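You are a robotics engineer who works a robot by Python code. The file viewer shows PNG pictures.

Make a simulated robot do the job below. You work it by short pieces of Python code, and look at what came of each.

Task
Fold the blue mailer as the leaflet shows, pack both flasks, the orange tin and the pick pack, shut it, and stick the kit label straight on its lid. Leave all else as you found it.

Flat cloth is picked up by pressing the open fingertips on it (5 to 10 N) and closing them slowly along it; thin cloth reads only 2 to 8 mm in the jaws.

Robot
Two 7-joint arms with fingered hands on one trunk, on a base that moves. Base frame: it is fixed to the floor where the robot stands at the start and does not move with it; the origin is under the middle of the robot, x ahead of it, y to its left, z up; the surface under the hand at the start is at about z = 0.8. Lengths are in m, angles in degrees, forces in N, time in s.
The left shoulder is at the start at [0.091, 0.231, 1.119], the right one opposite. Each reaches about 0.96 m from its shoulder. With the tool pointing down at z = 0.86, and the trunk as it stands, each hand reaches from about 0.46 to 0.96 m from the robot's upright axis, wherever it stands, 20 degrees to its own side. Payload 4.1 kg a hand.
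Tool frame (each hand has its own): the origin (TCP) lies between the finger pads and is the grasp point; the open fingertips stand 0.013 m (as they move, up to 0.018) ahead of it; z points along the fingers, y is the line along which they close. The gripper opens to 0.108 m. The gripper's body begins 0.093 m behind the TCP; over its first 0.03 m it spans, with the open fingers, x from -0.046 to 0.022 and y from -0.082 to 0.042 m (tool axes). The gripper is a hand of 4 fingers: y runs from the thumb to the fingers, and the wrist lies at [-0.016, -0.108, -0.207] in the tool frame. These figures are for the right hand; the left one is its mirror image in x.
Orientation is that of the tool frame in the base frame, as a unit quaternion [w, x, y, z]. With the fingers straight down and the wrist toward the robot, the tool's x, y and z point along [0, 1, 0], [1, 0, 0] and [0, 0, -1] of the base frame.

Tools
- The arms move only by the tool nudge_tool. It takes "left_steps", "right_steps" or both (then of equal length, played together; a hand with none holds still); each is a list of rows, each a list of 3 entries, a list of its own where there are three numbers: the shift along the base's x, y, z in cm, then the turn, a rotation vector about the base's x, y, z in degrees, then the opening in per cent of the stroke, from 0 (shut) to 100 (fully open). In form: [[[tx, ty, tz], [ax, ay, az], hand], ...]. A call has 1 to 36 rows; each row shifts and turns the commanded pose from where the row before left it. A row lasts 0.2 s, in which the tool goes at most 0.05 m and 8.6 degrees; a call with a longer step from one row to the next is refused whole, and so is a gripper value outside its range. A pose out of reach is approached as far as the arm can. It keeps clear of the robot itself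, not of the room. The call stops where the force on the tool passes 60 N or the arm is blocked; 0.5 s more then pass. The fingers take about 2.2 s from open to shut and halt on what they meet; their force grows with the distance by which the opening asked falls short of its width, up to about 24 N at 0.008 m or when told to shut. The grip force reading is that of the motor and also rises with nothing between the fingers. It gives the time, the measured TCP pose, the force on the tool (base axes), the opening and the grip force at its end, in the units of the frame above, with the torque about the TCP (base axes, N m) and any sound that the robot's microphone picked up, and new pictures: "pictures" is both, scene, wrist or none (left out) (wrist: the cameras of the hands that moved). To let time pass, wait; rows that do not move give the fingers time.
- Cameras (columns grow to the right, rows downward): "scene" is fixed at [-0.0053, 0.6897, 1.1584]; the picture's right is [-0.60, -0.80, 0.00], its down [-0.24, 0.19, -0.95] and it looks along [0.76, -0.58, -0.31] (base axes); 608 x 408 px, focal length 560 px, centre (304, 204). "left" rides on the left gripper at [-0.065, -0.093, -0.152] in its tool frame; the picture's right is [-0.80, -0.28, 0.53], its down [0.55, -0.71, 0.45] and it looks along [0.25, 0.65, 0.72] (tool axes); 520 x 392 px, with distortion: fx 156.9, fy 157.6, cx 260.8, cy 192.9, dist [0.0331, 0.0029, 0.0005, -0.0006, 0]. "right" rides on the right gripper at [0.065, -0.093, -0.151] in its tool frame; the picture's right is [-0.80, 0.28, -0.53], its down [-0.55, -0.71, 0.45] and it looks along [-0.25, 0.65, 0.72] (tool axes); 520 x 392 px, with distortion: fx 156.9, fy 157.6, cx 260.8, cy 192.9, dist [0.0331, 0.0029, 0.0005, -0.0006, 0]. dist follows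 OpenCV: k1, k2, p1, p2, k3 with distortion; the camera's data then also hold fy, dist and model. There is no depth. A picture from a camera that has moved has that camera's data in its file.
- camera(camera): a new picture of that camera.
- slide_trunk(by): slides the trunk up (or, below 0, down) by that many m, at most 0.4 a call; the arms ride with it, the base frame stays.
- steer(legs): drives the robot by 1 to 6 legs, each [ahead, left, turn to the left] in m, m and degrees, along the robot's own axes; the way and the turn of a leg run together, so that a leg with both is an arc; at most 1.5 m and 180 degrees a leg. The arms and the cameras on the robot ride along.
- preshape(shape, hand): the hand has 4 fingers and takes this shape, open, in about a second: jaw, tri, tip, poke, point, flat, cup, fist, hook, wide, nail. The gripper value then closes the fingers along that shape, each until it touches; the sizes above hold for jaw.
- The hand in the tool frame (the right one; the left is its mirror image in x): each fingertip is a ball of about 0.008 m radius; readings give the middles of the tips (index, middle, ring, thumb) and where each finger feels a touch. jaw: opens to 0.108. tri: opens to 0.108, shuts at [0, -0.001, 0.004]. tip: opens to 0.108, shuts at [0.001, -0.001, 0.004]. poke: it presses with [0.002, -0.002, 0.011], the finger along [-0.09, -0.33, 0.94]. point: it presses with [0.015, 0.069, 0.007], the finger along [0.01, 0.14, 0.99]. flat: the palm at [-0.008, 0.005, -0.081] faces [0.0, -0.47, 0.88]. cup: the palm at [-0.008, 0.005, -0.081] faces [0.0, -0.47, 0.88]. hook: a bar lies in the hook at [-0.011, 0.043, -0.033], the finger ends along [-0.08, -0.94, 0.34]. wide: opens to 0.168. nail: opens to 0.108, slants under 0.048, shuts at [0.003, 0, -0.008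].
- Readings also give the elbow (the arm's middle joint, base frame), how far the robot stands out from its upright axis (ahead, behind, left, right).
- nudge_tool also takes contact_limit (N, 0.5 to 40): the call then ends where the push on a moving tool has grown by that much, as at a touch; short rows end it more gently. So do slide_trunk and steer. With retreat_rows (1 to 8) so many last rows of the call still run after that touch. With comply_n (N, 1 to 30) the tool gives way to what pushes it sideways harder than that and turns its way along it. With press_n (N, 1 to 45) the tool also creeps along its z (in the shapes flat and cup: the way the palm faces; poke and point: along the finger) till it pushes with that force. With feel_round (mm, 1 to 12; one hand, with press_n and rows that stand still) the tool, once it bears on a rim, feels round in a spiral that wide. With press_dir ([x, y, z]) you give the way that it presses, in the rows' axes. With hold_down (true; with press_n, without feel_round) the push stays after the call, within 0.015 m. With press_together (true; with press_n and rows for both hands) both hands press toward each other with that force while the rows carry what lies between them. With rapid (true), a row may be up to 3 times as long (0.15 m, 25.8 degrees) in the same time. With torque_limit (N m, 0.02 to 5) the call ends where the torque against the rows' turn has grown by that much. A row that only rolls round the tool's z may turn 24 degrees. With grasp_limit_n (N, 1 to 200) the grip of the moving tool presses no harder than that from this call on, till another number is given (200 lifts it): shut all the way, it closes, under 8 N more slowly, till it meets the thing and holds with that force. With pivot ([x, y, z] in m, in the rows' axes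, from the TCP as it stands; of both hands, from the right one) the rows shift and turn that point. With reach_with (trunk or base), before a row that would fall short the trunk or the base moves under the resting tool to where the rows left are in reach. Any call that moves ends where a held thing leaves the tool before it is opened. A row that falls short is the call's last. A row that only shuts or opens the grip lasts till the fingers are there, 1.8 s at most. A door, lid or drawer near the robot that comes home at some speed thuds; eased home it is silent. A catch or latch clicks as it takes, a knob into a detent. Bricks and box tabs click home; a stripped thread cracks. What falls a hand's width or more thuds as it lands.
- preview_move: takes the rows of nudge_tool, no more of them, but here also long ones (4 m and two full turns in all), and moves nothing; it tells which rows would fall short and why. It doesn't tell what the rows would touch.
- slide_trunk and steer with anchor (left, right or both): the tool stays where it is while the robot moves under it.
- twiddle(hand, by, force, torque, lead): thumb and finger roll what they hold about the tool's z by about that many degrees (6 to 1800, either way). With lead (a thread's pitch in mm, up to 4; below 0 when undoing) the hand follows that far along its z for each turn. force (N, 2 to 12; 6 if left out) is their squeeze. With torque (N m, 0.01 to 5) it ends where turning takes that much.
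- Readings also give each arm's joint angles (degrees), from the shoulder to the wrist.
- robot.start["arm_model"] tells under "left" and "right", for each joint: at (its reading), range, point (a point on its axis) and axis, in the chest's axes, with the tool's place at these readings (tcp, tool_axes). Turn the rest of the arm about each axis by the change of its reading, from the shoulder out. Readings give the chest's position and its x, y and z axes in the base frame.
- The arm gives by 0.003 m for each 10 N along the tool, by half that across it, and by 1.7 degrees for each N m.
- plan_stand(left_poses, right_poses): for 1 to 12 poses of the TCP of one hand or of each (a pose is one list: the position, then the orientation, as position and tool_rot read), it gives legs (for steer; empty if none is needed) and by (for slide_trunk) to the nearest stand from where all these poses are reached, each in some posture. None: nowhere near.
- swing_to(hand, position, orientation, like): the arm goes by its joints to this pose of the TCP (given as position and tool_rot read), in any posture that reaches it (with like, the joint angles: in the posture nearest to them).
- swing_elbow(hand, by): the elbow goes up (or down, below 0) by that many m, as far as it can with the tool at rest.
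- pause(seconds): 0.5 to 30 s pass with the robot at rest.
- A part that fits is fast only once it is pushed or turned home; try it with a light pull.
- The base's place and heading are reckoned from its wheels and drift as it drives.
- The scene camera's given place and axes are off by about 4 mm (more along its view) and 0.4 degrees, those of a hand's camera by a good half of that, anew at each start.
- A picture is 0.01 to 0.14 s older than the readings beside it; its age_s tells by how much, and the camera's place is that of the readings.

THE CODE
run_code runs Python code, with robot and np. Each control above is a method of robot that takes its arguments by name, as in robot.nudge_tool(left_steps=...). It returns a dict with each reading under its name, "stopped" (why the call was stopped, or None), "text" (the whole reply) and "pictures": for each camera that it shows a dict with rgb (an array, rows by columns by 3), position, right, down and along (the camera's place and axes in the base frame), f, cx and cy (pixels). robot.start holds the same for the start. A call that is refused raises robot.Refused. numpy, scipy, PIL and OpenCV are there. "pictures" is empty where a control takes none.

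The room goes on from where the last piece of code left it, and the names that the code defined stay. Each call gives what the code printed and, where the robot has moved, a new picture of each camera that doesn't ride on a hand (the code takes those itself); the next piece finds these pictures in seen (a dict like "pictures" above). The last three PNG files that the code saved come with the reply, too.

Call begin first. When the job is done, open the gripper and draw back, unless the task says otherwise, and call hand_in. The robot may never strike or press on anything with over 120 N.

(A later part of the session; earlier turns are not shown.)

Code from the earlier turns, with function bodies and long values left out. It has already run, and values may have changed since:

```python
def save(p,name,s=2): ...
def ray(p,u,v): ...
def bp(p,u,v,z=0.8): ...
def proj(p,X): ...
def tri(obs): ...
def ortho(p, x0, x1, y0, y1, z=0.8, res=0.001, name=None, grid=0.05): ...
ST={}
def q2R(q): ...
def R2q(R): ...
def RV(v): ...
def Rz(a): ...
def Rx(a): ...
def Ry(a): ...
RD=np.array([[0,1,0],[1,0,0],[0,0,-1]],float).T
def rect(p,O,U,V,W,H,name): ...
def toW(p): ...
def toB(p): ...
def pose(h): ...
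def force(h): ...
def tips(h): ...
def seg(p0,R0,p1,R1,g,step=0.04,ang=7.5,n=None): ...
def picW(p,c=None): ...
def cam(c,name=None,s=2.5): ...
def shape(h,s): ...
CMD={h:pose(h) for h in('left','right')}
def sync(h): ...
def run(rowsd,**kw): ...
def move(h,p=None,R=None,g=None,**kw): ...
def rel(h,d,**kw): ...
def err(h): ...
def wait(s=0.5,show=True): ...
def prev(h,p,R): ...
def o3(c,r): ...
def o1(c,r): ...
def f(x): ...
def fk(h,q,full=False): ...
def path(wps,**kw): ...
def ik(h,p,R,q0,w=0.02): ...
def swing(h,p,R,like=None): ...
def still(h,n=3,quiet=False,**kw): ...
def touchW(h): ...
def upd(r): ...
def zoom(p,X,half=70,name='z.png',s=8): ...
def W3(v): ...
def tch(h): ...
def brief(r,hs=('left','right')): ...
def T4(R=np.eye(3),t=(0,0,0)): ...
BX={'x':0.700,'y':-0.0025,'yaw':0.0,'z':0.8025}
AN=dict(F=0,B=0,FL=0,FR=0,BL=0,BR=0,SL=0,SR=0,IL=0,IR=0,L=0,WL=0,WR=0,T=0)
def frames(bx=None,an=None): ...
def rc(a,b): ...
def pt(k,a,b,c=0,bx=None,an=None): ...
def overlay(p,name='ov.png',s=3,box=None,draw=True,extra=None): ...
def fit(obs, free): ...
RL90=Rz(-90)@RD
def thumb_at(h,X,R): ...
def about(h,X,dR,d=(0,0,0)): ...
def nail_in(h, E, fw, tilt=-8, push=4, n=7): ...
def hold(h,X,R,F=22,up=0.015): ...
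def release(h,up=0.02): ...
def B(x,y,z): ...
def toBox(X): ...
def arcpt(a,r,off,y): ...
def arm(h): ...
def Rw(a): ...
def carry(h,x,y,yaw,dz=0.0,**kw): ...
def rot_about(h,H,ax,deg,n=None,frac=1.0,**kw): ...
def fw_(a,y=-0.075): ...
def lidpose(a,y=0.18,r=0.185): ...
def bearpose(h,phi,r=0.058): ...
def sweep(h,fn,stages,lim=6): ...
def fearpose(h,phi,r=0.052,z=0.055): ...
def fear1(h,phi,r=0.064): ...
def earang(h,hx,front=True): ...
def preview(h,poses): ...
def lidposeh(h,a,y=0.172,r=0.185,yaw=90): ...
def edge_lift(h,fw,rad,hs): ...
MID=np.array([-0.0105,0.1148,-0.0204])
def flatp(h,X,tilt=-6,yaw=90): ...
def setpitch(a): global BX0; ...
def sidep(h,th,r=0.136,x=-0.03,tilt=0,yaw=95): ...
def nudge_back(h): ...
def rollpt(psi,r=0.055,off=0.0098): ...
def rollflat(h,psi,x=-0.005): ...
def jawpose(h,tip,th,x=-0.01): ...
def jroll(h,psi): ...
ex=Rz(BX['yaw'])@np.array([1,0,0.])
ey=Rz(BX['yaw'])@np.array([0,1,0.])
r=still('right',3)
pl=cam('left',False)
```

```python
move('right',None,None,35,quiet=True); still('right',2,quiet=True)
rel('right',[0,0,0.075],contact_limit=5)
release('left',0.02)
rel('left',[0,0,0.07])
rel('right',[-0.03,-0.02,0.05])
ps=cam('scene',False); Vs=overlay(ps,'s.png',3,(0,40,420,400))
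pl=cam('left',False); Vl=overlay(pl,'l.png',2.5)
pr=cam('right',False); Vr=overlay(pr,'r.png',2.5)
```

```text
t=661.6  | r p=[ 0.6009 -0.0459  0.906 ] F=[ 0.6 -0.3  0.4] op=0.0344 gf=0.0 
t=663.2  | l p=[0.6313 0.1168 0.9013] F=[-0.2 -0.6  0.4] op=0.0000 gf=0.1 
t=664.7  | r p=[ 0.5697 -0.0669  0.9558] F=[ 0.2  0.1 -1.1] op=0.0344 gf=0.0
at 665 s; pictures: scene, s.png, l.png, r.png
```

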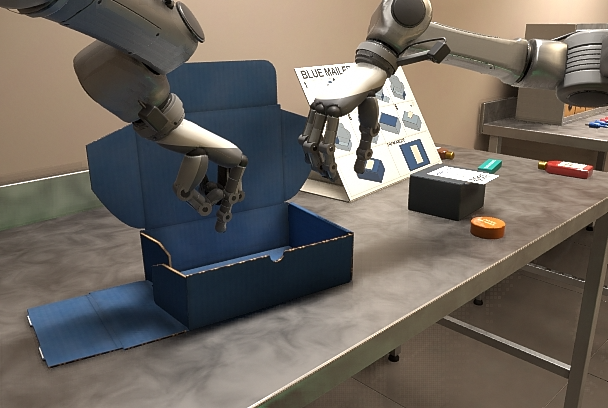

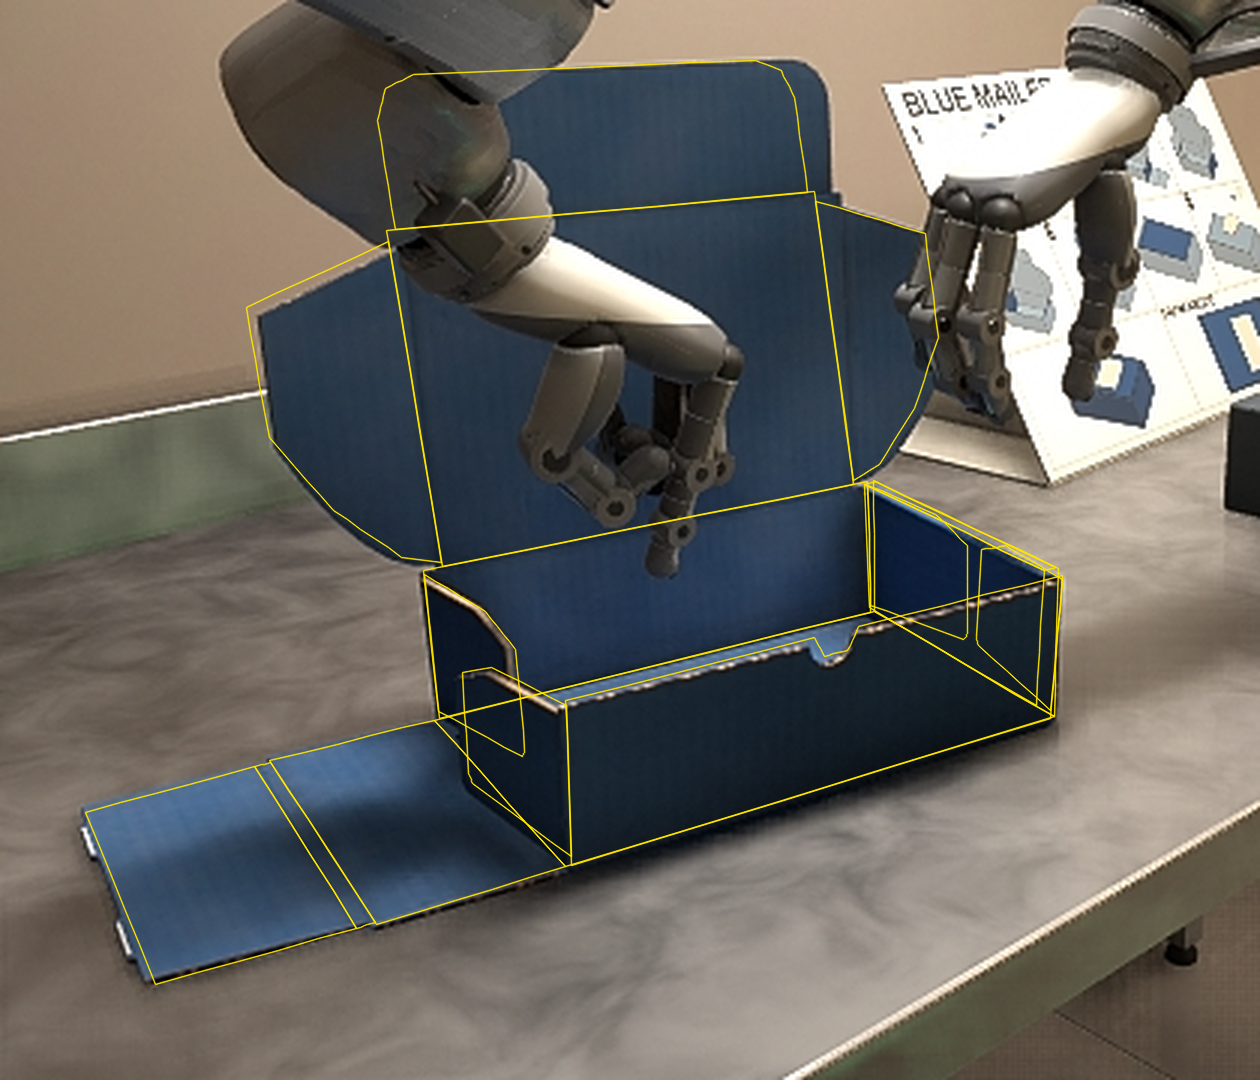

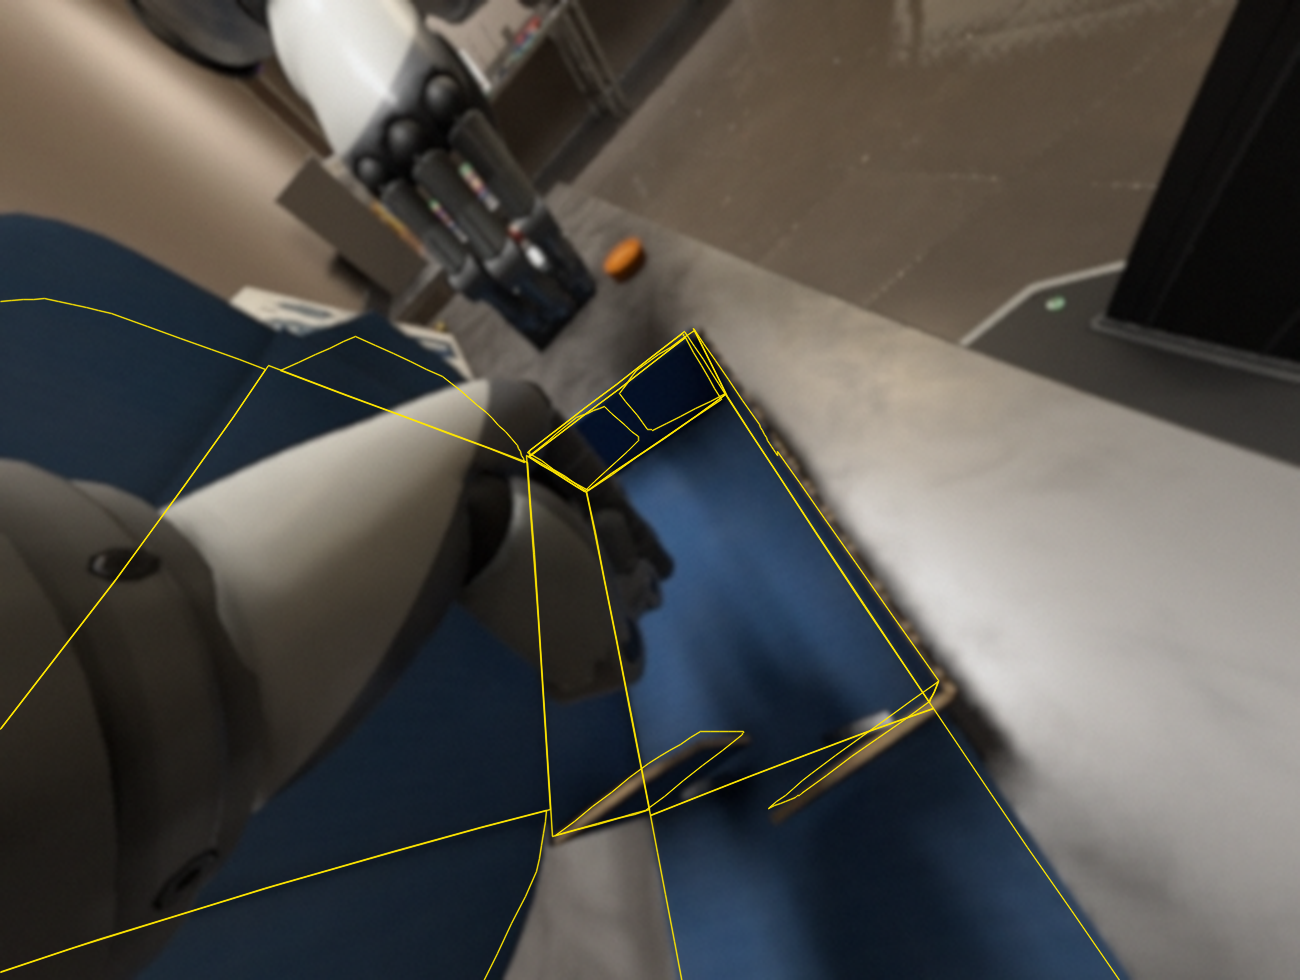

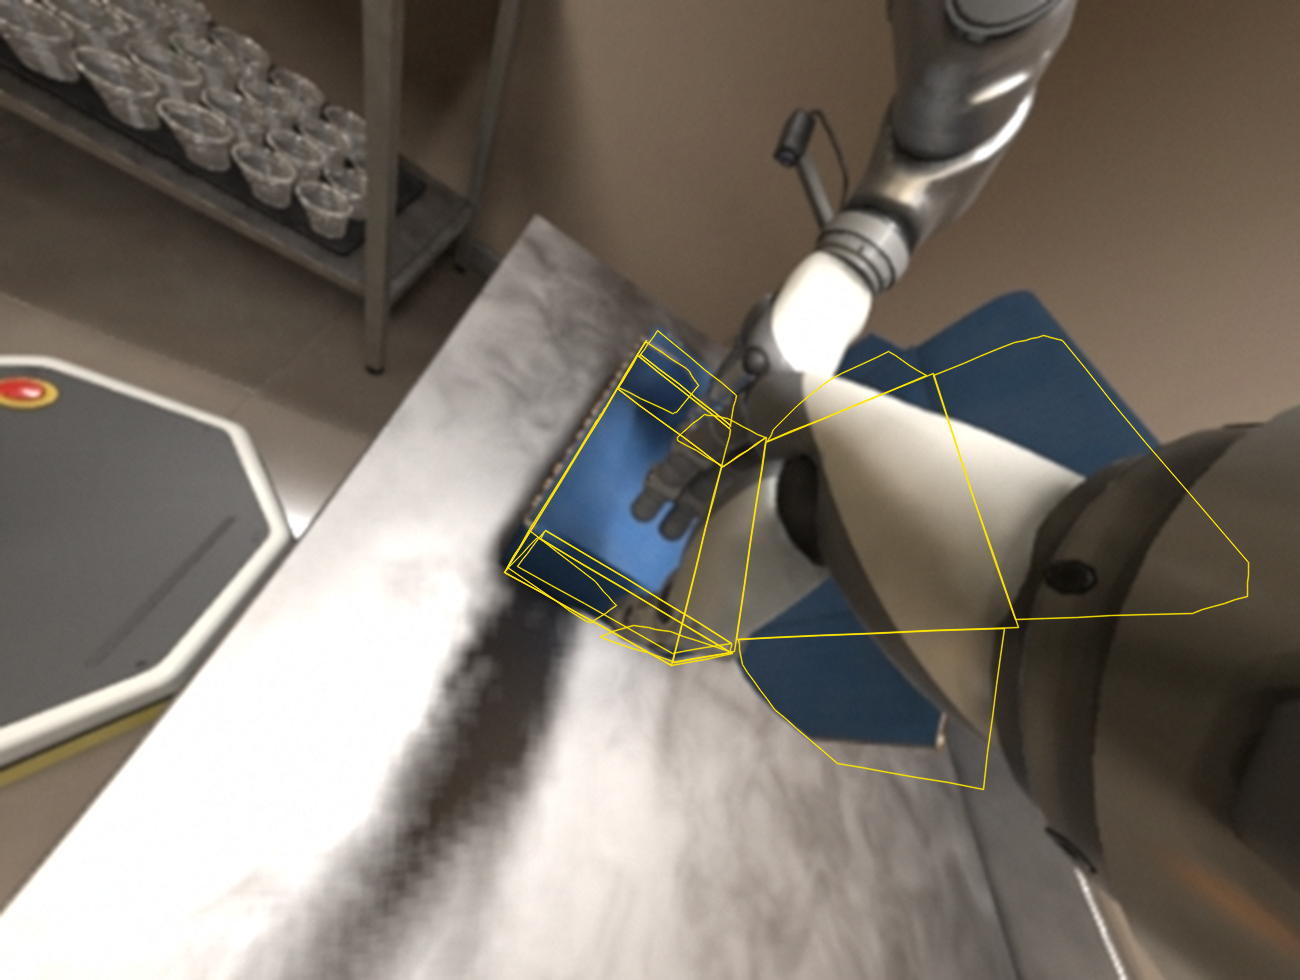

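```python
fit([(Vs,'base',-0.081,0.1255,567,866),(Vs,'base',-0.081,-0.1255,1053,717),(Vs,'F',0.076,-0.123,562,708),(Vs,'F',0.076,0.123,1060,582),(Vs,'B',0.076,0.123,423,573),(Vs,'L',0.158,-0.114,838,197),(Vs,'SL',0.0765,0.081,375,923),(Vs,'SL',0.0765,-0.081,268,761)],['x','y','yaw','F','B','L'])
ex=Rz(BX['yaw'])@np.array([1,0,0.]); ey=Rz(BX['yaw'])@np.array([0,1,0.])
move('left',B(0.025,0.085,0.11),Rz(BX['yaw'])@RL90)
Rp=Rz(BX['yaw'])@Ry(-5)@RD
print(preview('right',[(B(-0.0865,-0.045,0.13),Rp),(B(-0.0865,-0.045,0.058),Rp)]))
```

```text
{'x': 636.0, 'y': 71.4, 'yaw': -10.9, 'F': 83.3, 'B': 92.3, 'L': -7.8} res [-1.5  0.5 -0.4  0.1  1.1 -1.3  1.3 -1.4  0.5  0.2  0.1 -2.  -0.6  0.9 -0.4  0.1]
t=665.6  | l p=[0.6781 0.1497 0.9075] F=[ 0.9 -1.2  0.2] op=0.0000 gf=0.0 
every row is in reach
right fingertips at the last pose, as now bent (base frame): [[0.573, 0.285, 0.855], [0.572, 0.266, 0.855], [0.571, 0.248, 0.859], [0.519, 0.277, 0.851]]
None
at 666 s; pictures: scene
```

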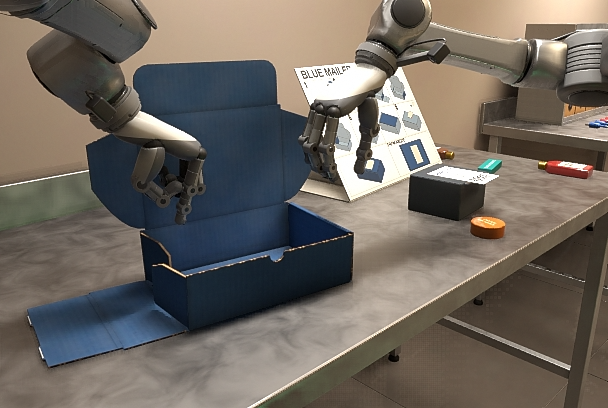

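```python
move('right',B(-0.0865,-0.045,0.15),Rp)
shape('right','tip'); move('right',None,None,40,quiet=True); still('right',3,quiet=True)
move('right',B(-0.0865,-0.045,0.10),Rp,quiet=True)
move('right',B(-0.0865,-0.045,0.058),Rp,contact_limit=4)
move('right',None,None,0); still('right',4)
print(ST['right_joint angles'])
```

```text
t=671.3  | r p=[0.5412 0.0463 0.9495] F=[-0.2 -0.3 -0.7] op=0.0344 gf=0.1 
t=672.2  | r p=[0.5411 0.0462 0.9495] F=[-0.  -0.2  0.5] op=0.1041 gf=0.0 
[[ 0.0006  0.0581  0.0032]
 [-0.0103 -0.004  -0.0474]
 [-0.0264 -0.0071 -0.0542]
 [-0.0077 -0.0607  0.0022]]
t=678.1  | r p=[0.5409 0.0458 0.8582] F=[-1.3 -0.4  0.2] op=0.0419 gf=0.0 
t=680.4  | r p=[0.5409 0.0457 0.8582] F=[-0.1 -0.   0.1] op=0.0000 gf=24.1 tch=[[0.5399, 0.0479, 0.8538], None, None, [0.5361, 0.0483, 0.8544]] 
t=681.7  | r p=[0.5408 0.0458 0.8582] F=[-0.2 -0.2 -0. ] op=0.0000 gf=24.4 tch=[[0.5397, 0.0476, 0.8533], None, None, [0.5365, 0.0478, 0.855]] 
[95.9, 17.4, -120.4, 116.1, 41.0, -78.6, 148.4]
at 682 s; pictures: scene
```

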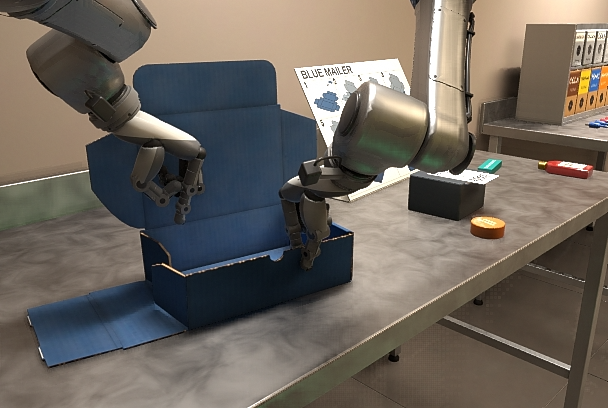

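```python
RLb=Rz(BX['yaw'])@RL90
move('left',B(0.022,0.078,0.09),RLb,quiet=True)
move('left',B(0.022,0.078,0.041),RLb,contact_limit=3)
move('left',B(0.022,0.116,0.041),RLb,contact_limit=6)
move('left',B(0.022,0.085,0.041),RLb,quiet=True)
move('left',B(0.015,0.085,0.11),RLb)
pl=cam('left',False); Vl=overlay(pl,'l.png',2.5)
```

```text
t=684.9  | l p=[0.6722 0.1458 0.8404] F=[ 0.7 -0.2  0. ] op=0.0000 gf=0.0 
t=687.7  | l p=[0.6776 0.1804 0.842 ] F=[ 0.8 -0.2  1.1] op=0.0000 gf=0.1 tch=[None, None, None, [0.6873, 0.2116, 0.8702]] 
t=689.4  | l p=[0.667  0.1515 0.9122] F=[ 0.3 -0.3  0.1] op=0.0000 gf=0.1
at 689 s; pictures: scene, l.png
```

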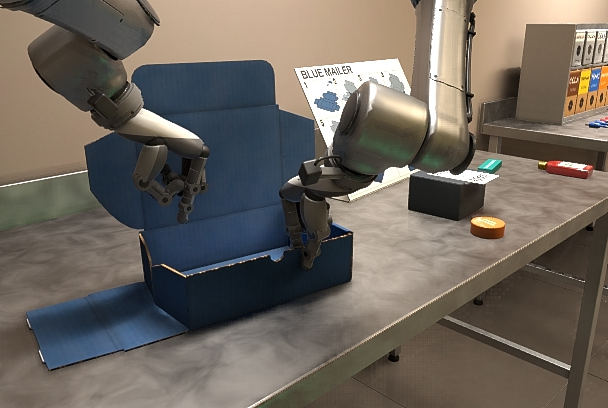

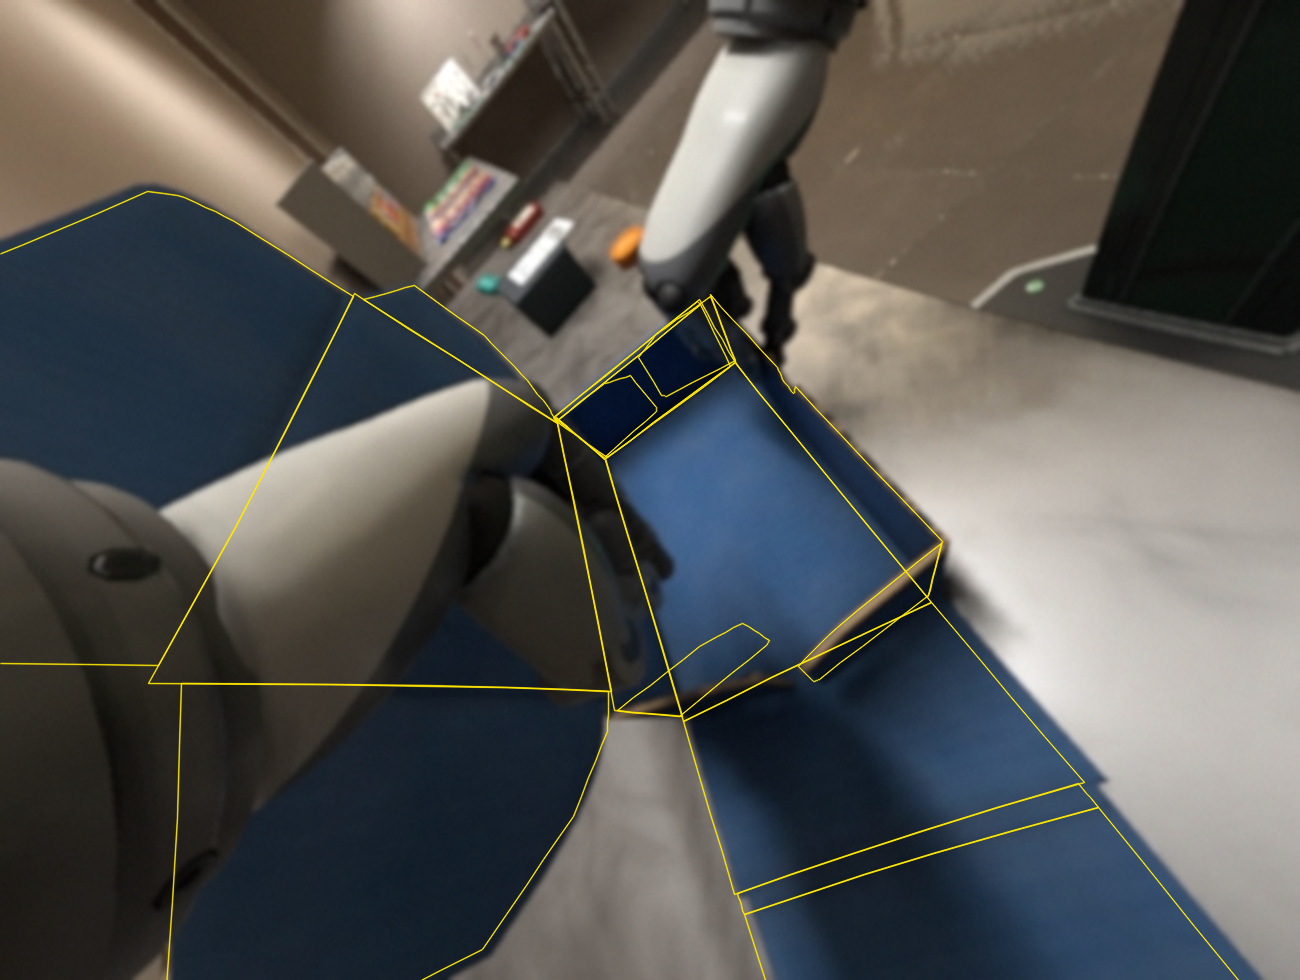

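```python
AN['BL']=80
move('left',B(-0.04,0.25,0.12),RLb,quiet=True)
shape('left','flat')
p,R=flatp('left',B(-0.052,0.31,0.06),tilt=0,yaw=98)
preview('left',[(p,R),flatp('left',B(-0.052,0.297,0.0135),tilt=0,yaw=98)])
move('left',p,R)
print(ST['left_joint angles'])
ps=cam('scene',False); Vs=overlay(ps,'s.png',3,(0,40,420,400))
pl=cam('left',False); Vl=overlay(pl,'l.png',2.5)
```

```text
t=692.0  | l p=[0.648  0.3247 0.9203] F=[-0.1 -1.3  0.1] op=0.1034 gf=0.1 
[[-0.0108  0.1    -0.0223]
 [ 0.0127  0.1066 -0.0137]
 [ 0.0345  0.0982 -0.018 ]
 [-0.0142  0.0509 -0.0272]]
left hand would fall short: row 1, 2 (row 1: the arm is stretched; short by 0.03 m and 1.0 degrees; the last pose is in reach with the trunk moved by -0.1 m; with reach_with the robot looks for a place from which the rows are in reach)
left fingertips at the last pose, as now bent (base frame): [[0.584, 0.633, 0.816], [0.605, 0.621, 0.808], [0.63, 0.626, 0.813], [0.591, 0.681, 0.822]]
t=694.6  | l p=[0.6714 0.4714 0.8509] F=[ 0.3 -0.  -0.4] op=0.1034 gf=0.2 ['left hand out of reach, approached as far as the arm can: row 5 (row 5: the arm is stretched; short by 0.031 m and 1.0 degrees)']
[62.0, 43.4, -40.3, 23.8, 97.1, -101.7, -118.1]
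at 695 s; pictures: scene, s.png, l.png
```

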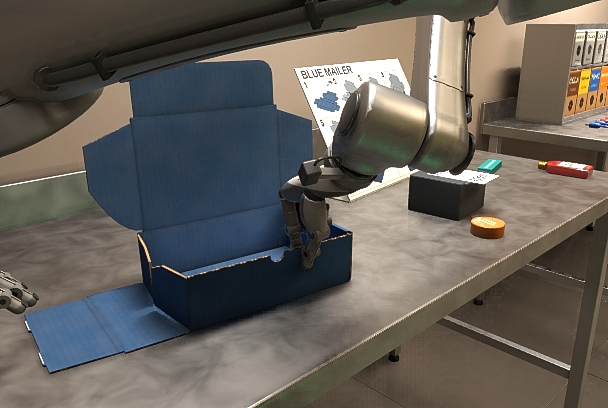

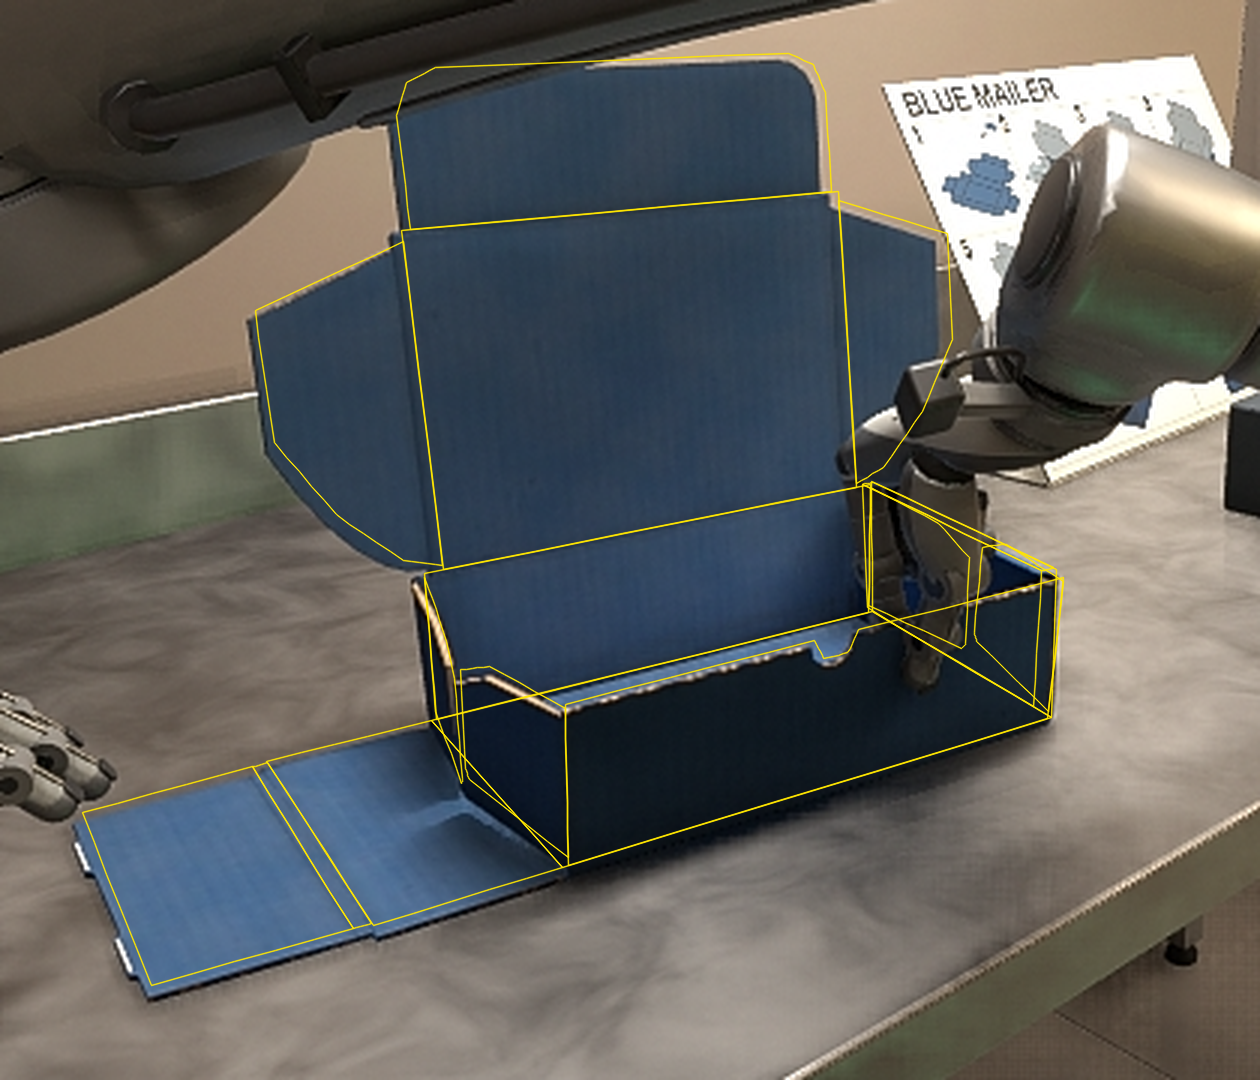

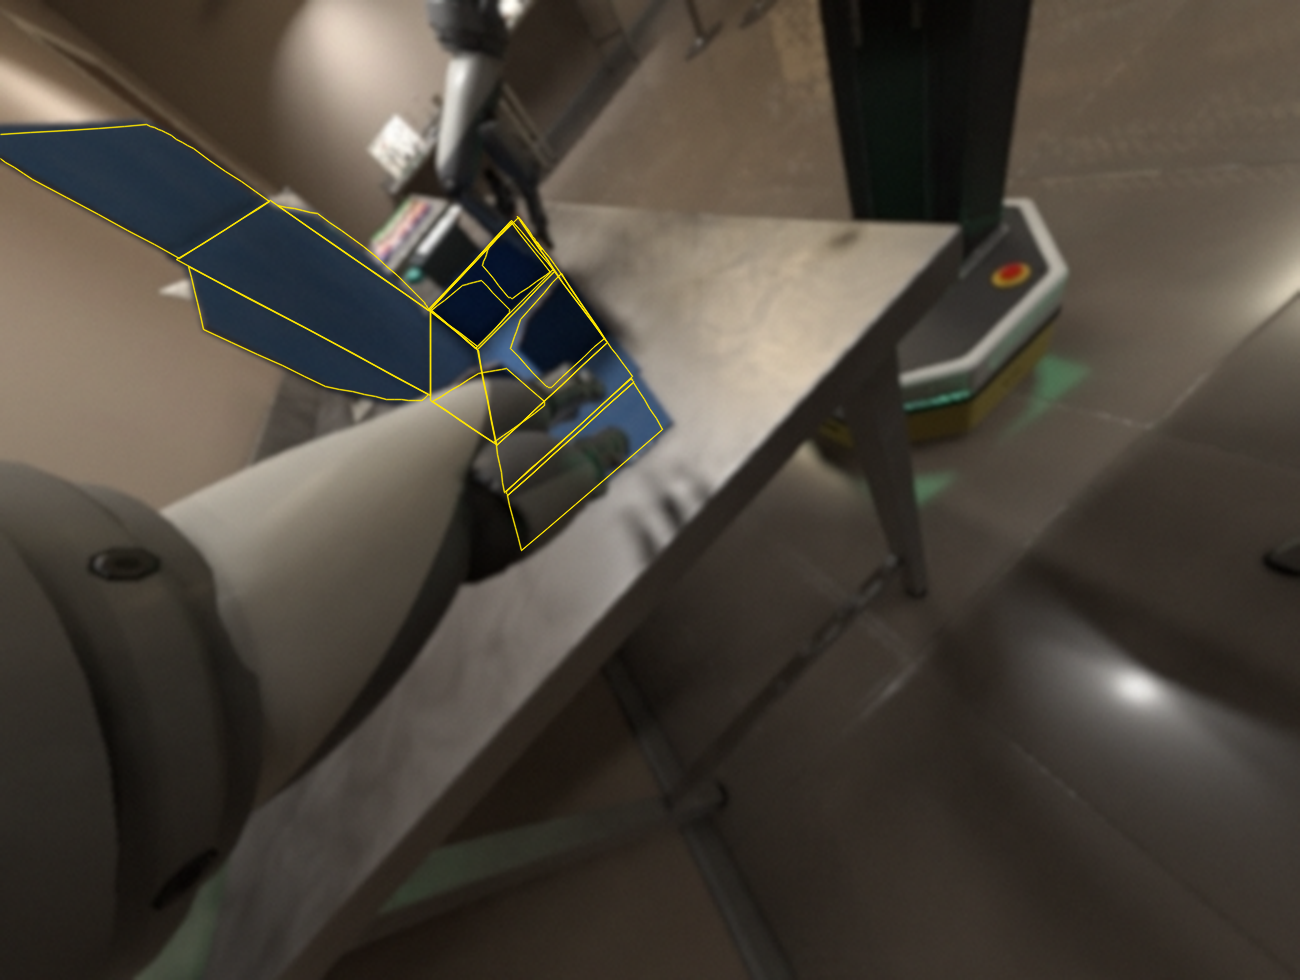

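```python
fit([(Vs,'base',-0.081,0.1255,566,872),(Vs,'base',-0.081,-0.1255,1050,720),(Vs,'F',0.076,-0.123,560,713),(Vs,'F',0.076,0.123,1057,582),(Vs,'B',0.076,0.123,413,579),(Vs,'L',0.158,-0.114,831,197),(Vs,'L',0.158,0.114,390,236),(Vs,'SL',0.0765,0.081,377,936),(Vs,'IL',0.071,0.079,151,994),(Vs,'IL',0.071,-0.079,76,820)],['x','y','yaw','F','B','L'])
ex=Rz(BX['yaw'])@np.array([1,0,0.]); ey=Rz(BX['yaw'])@np.array([0,1,0.])
print(ST['left_fingertips'],MID)
for yw in (88,84,80,76):
    print(yw); preview('left',[flatp('left',B(-0.052,0.31,0.06),tilt=0,yaw=yw),flatp('left',B(-0.052,0.297,0.0135),tilt=0,yaw=yw)]+[sidep('left',a,x=-0.045,yaw=yw) for a in (10,30,60,90)])
```

```text
{'x': 634.0, 'y': 75.0, 'yaw': -10.1, 'F': 84.0, 'B': 91.4, 'L': -7.3} res [-1.2  0.6 -0.2 -0.4  1.4 -1.6  1.1 -1.2  1.5 -0.5 -0.6 -1.8  1.  -1.2 -1.5 -0.7 -0.1  2.4 -1.1 -0.5]
[[-0.011, 0.1045, -0.0266], [0.0109, 0.1142, -0.0212], [0.035, 0.1047, -0.0257], [-0.0139, 0.0524, -0.0305]] [-0.0105  0.1148 -0.0204]
88
every row is in reach
left fingertips at the last pose, as now bent (base frame): [[0.567, 0.465, 0.946], [0.59, 0.455, 0.941], [0.614, 0.463, 0.945], [0.566, 0.516, 0.95]]
84
every row is in reach
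left fingertips at the last pose, as now bent (base frame): [[0.567, 0.463, 0.946], [0.59, 0.454, 0.941], [0.614, 0.465, 0.945], [0.562, 0.514, 0.95]]
80
every row is in reach
left fingertips at the last pose, as now bent (base frame): [[0.566, 0.461, 0.946], [0.59, 0.455, 0.941], [0.613, 0.467, 0.945], [0.558, 0.512, 0.95]]
76
every row is in reach
left fingertips at the last pose, as now bent (base frame): [[0.566, 0.46, 0.946], [0.59, 0.455, 0.941], [0.612, 0.468, 0.945], [0.554, 0.509, 0.95]]
at 695 s; pictures: scene
```

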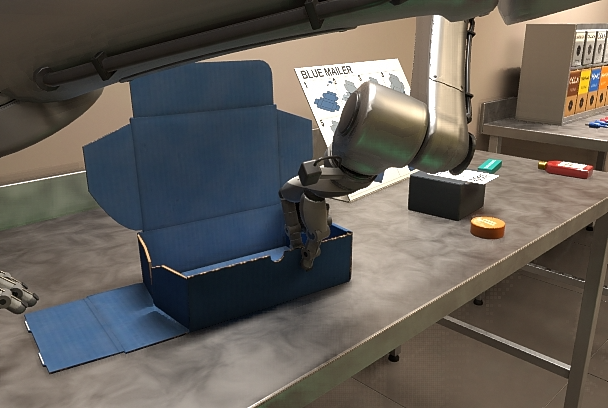

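```python
move('left',*flatp('left',B(-0.052,0.302,0.04),tilt=0,yaw=86))
move('left',*flatp('left',B(-0.052,0.302,0.0135),tilt=0,yaw=86),contact_limit=3)
print([toBox(t).round(4) for t in tips('left')])
rot_about('right',B(0.081,0,0),ey,13,n=6)
pl=cam('left',False); overlay(pl,'l.png',4,(150,40,400,260),draw=False)
```

```text
t=695.5  | l p=[0.6335 0.4962 0.8226] F=[-0.3  0.5 -0.9] op=0.1034 gf=0.0 
t=697.8  | l p=[0.633  0.4962 0.7946] F=[ 0.8  0.3 -0.4] op=0.1034 gf=0.0 
[array([-0.0783,  0.3095,  0.0212]), array([-0.0557,  0.3014,  0.0158]), array([-0.0324,  0.3126,  0.0204]), array([-0.0848,  0.3613,  0.0251])]
t=699.5  | r p=[0.5589 0.0426 0.8933] F=[-1.1  0.6  0.6] op=0.0000 gf=24.1 tch=[[0.557, 0.045, 0.8893], None, None, [0.5533, 0.0437, 0.891]]
at 700 s; pictures: scene, l.png
```

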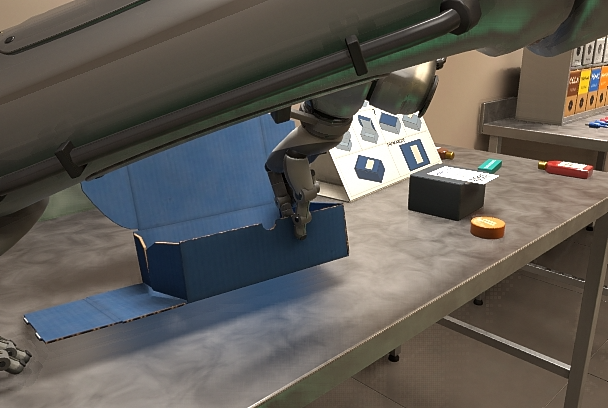

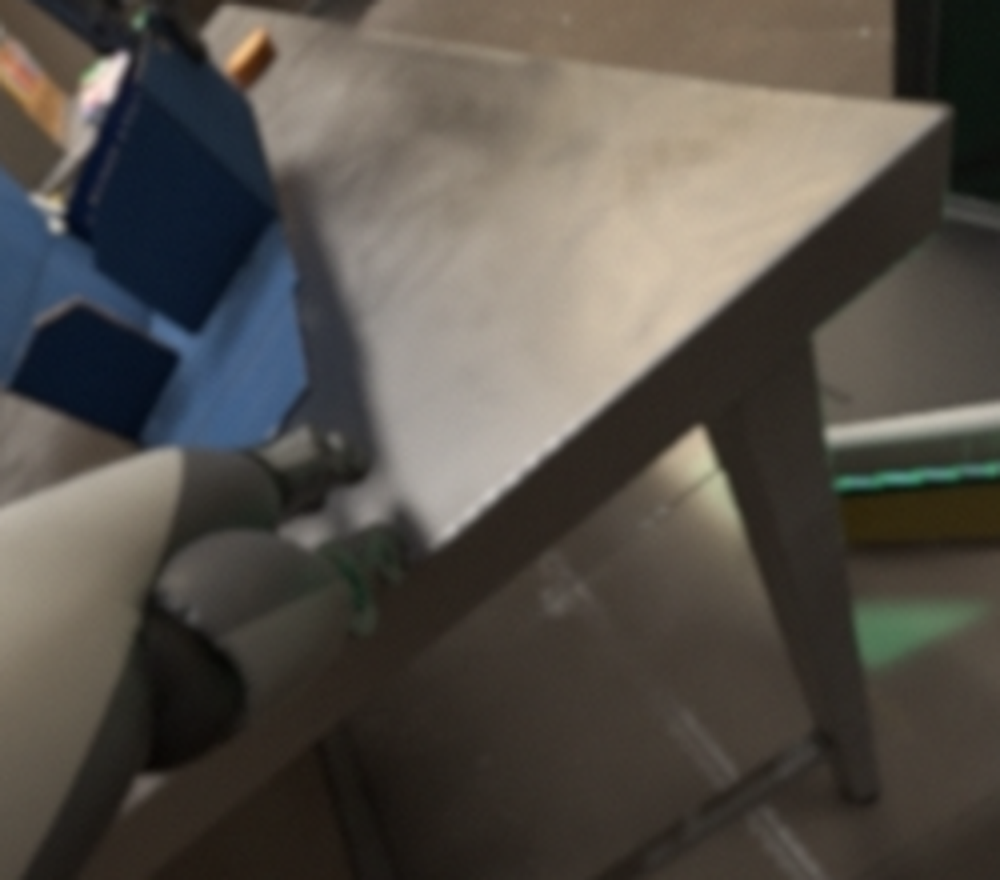

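```python
move('left',*flatp('left',B(-0.052,0.300,0.0115),tilt=0,yaw=86),contact_limit=3)
move('left',*flatp('left',B(-0.052,0.264,0.0120),tilt=0,yaw=86),contact_limit=3)
print([toBox(t).round(4) for t in tips('left')])
ps=cam('scene',False); overlay(ps,'s.png',4,(0,200,300,408),draw=False)
```

```text
t=700.2  | l p=[0.6306 0.4928 0.7924] F=[-0.8  0.6  0.5] op=0.1034 gf=0.0 
t=702.0 STOP stopped in row 1 (left hand): the force on the tool changed by as much | l p=[0.6287 0.4711 0.7949] F=[-0.4  0.3 -0.2] op=0.1034 gf=0.0 tch=[None, [0.6283, 0.3612, 0.8343], None, None] 
[array([-0.0783,  0.284 ,  0.0213]), array([-0.0547,  0.2757,  0.0158]), array([-0.0324,  0.2856,  0.0212]), array([-0.0847,  0.3357,  0.0253])]
at 702 s; pictures: scene, s.png
```

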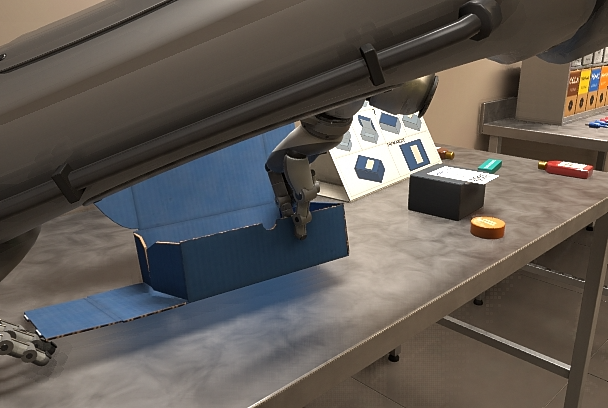

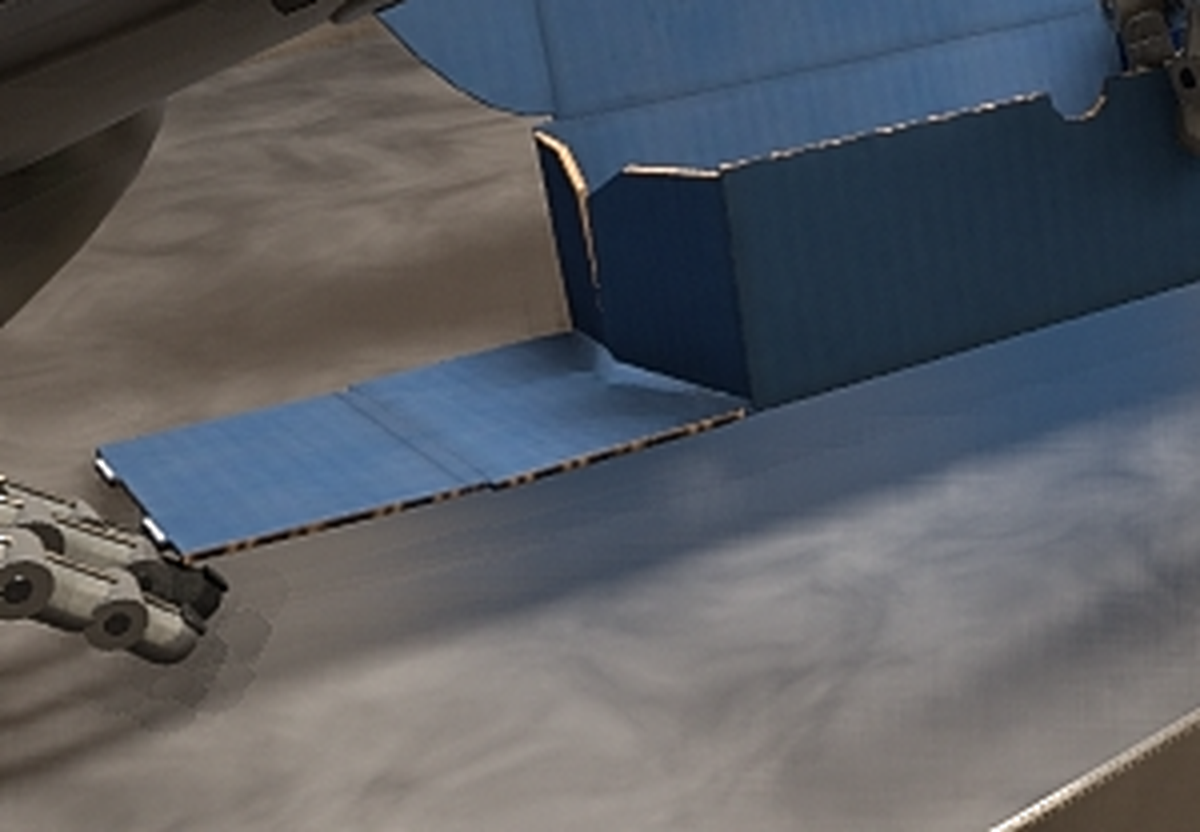

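```python
move('left',*flatp('left',B(-0.052,0.266,0.018),tilt=0,yaw=86),contact_limit=6)
print([toBox(t).round(4) for t in tips('left')])
ps=cam('scene',False); overlay(ps,'s.png',4,(0,200,300,408),draw=False)
```

```text
t=703.1  | l p=[0.6293 0.4612 0.7974] F=[ 0.2  0.4 -0.5] op=0.1034 gf=0.0 tch=[None, [0.6319, 0.3602, 0.8447], None, None] 
[array([-0.0762,  0.2743,  0.0238]), array([-0.052 ,  0.2671,  0.0172]), array([-0.0303,  0.2759,  0.0238]), array([-0.0826,  0.3261,  0.0278])]
at 703 s; pictures: scene, s.png
```

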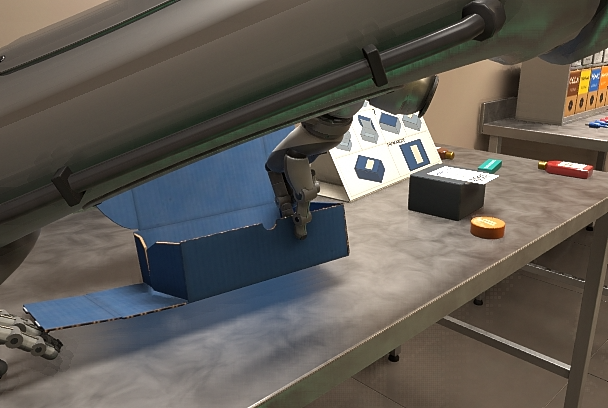

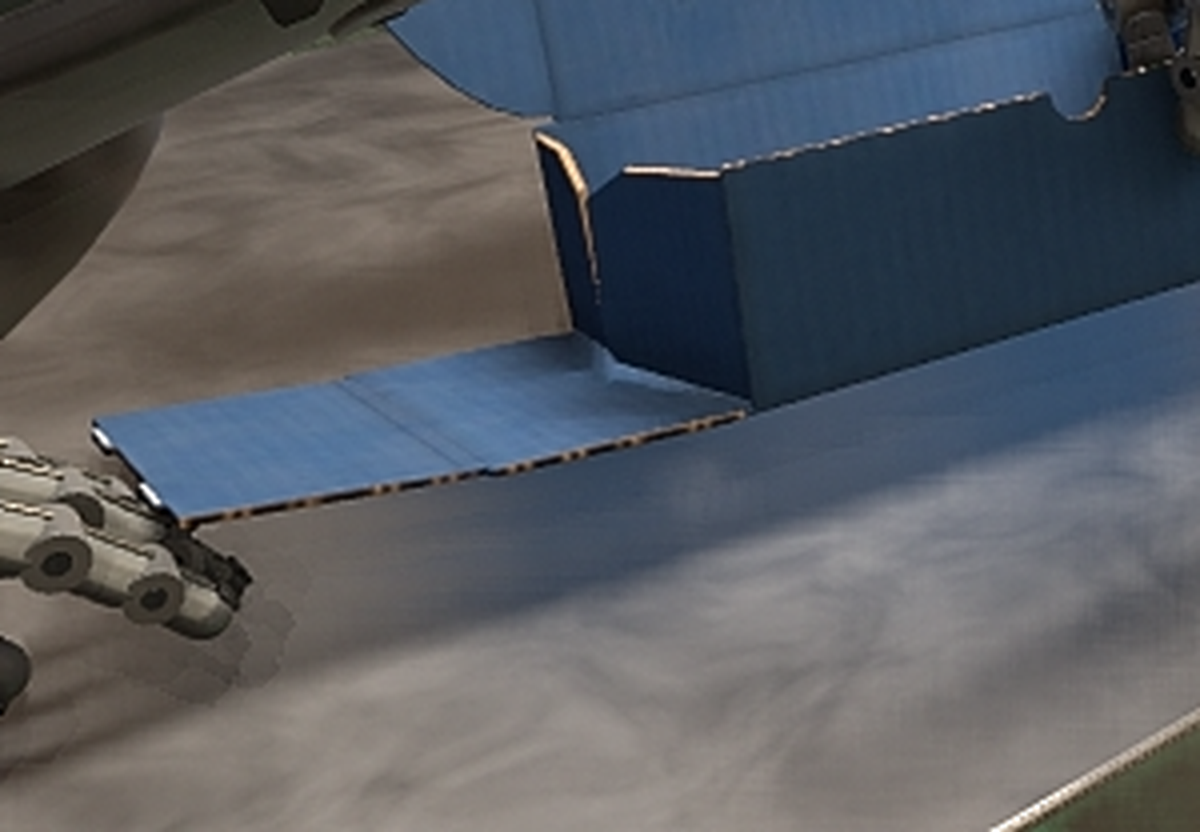

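```python
rot_about('right',B(0.081,0,0),ey,-13,n=6)
ok=sweep('left',lambda a:sidep('left',a,x=np.interp(a,[10,60],[-0.052,-0.035]),yaw=np.interp(a,[10,60],[86,92])),((13,18,24,30),(36,42,48),(54,59,64)))
ps=cam('scene',False); AN['SL']=60; Vs=overlay(ps,'s.png',3,(0,40,420,400))
pl=cam('left',False); Vl=overlay(pl,'l.png',2.5)
```

```text
t=705.5  | r p=[0.54   0.0448 0.8572] F=[ 0.6  0.2 -0.3] op=0.0000 gf=23.6 tch=[[0.5382, 0.0472, 0.8533], None, None, [0.5352, 0.0468, 0.8532]] 
t=706.9  | l p=[0.6388 0.4412 0.8408] F=[-0.1 -0.1 -0.8] op=0.1034 gf=0.1 tch=[None, [0.6346, 0.3359, 0.8862], None, None] 
t=708.0  | l p=[0.6439 0.4203 0.8748] F=[ 0.7  1.1 -0.9] op=0.1034 gf=0.1 tch=[None, [0.6339, 0.3005, 0.8985], None, None] 
t=709.3  | l p=[0.6461 0.389  0.8979] F=[-0.4  1.  -0.2] op=0.1034 gf=0.1 tch=[None, [0.636, 0.2643, 0.9175], None, None]
at 709 s; pictures: scene, s.png, l.png
```

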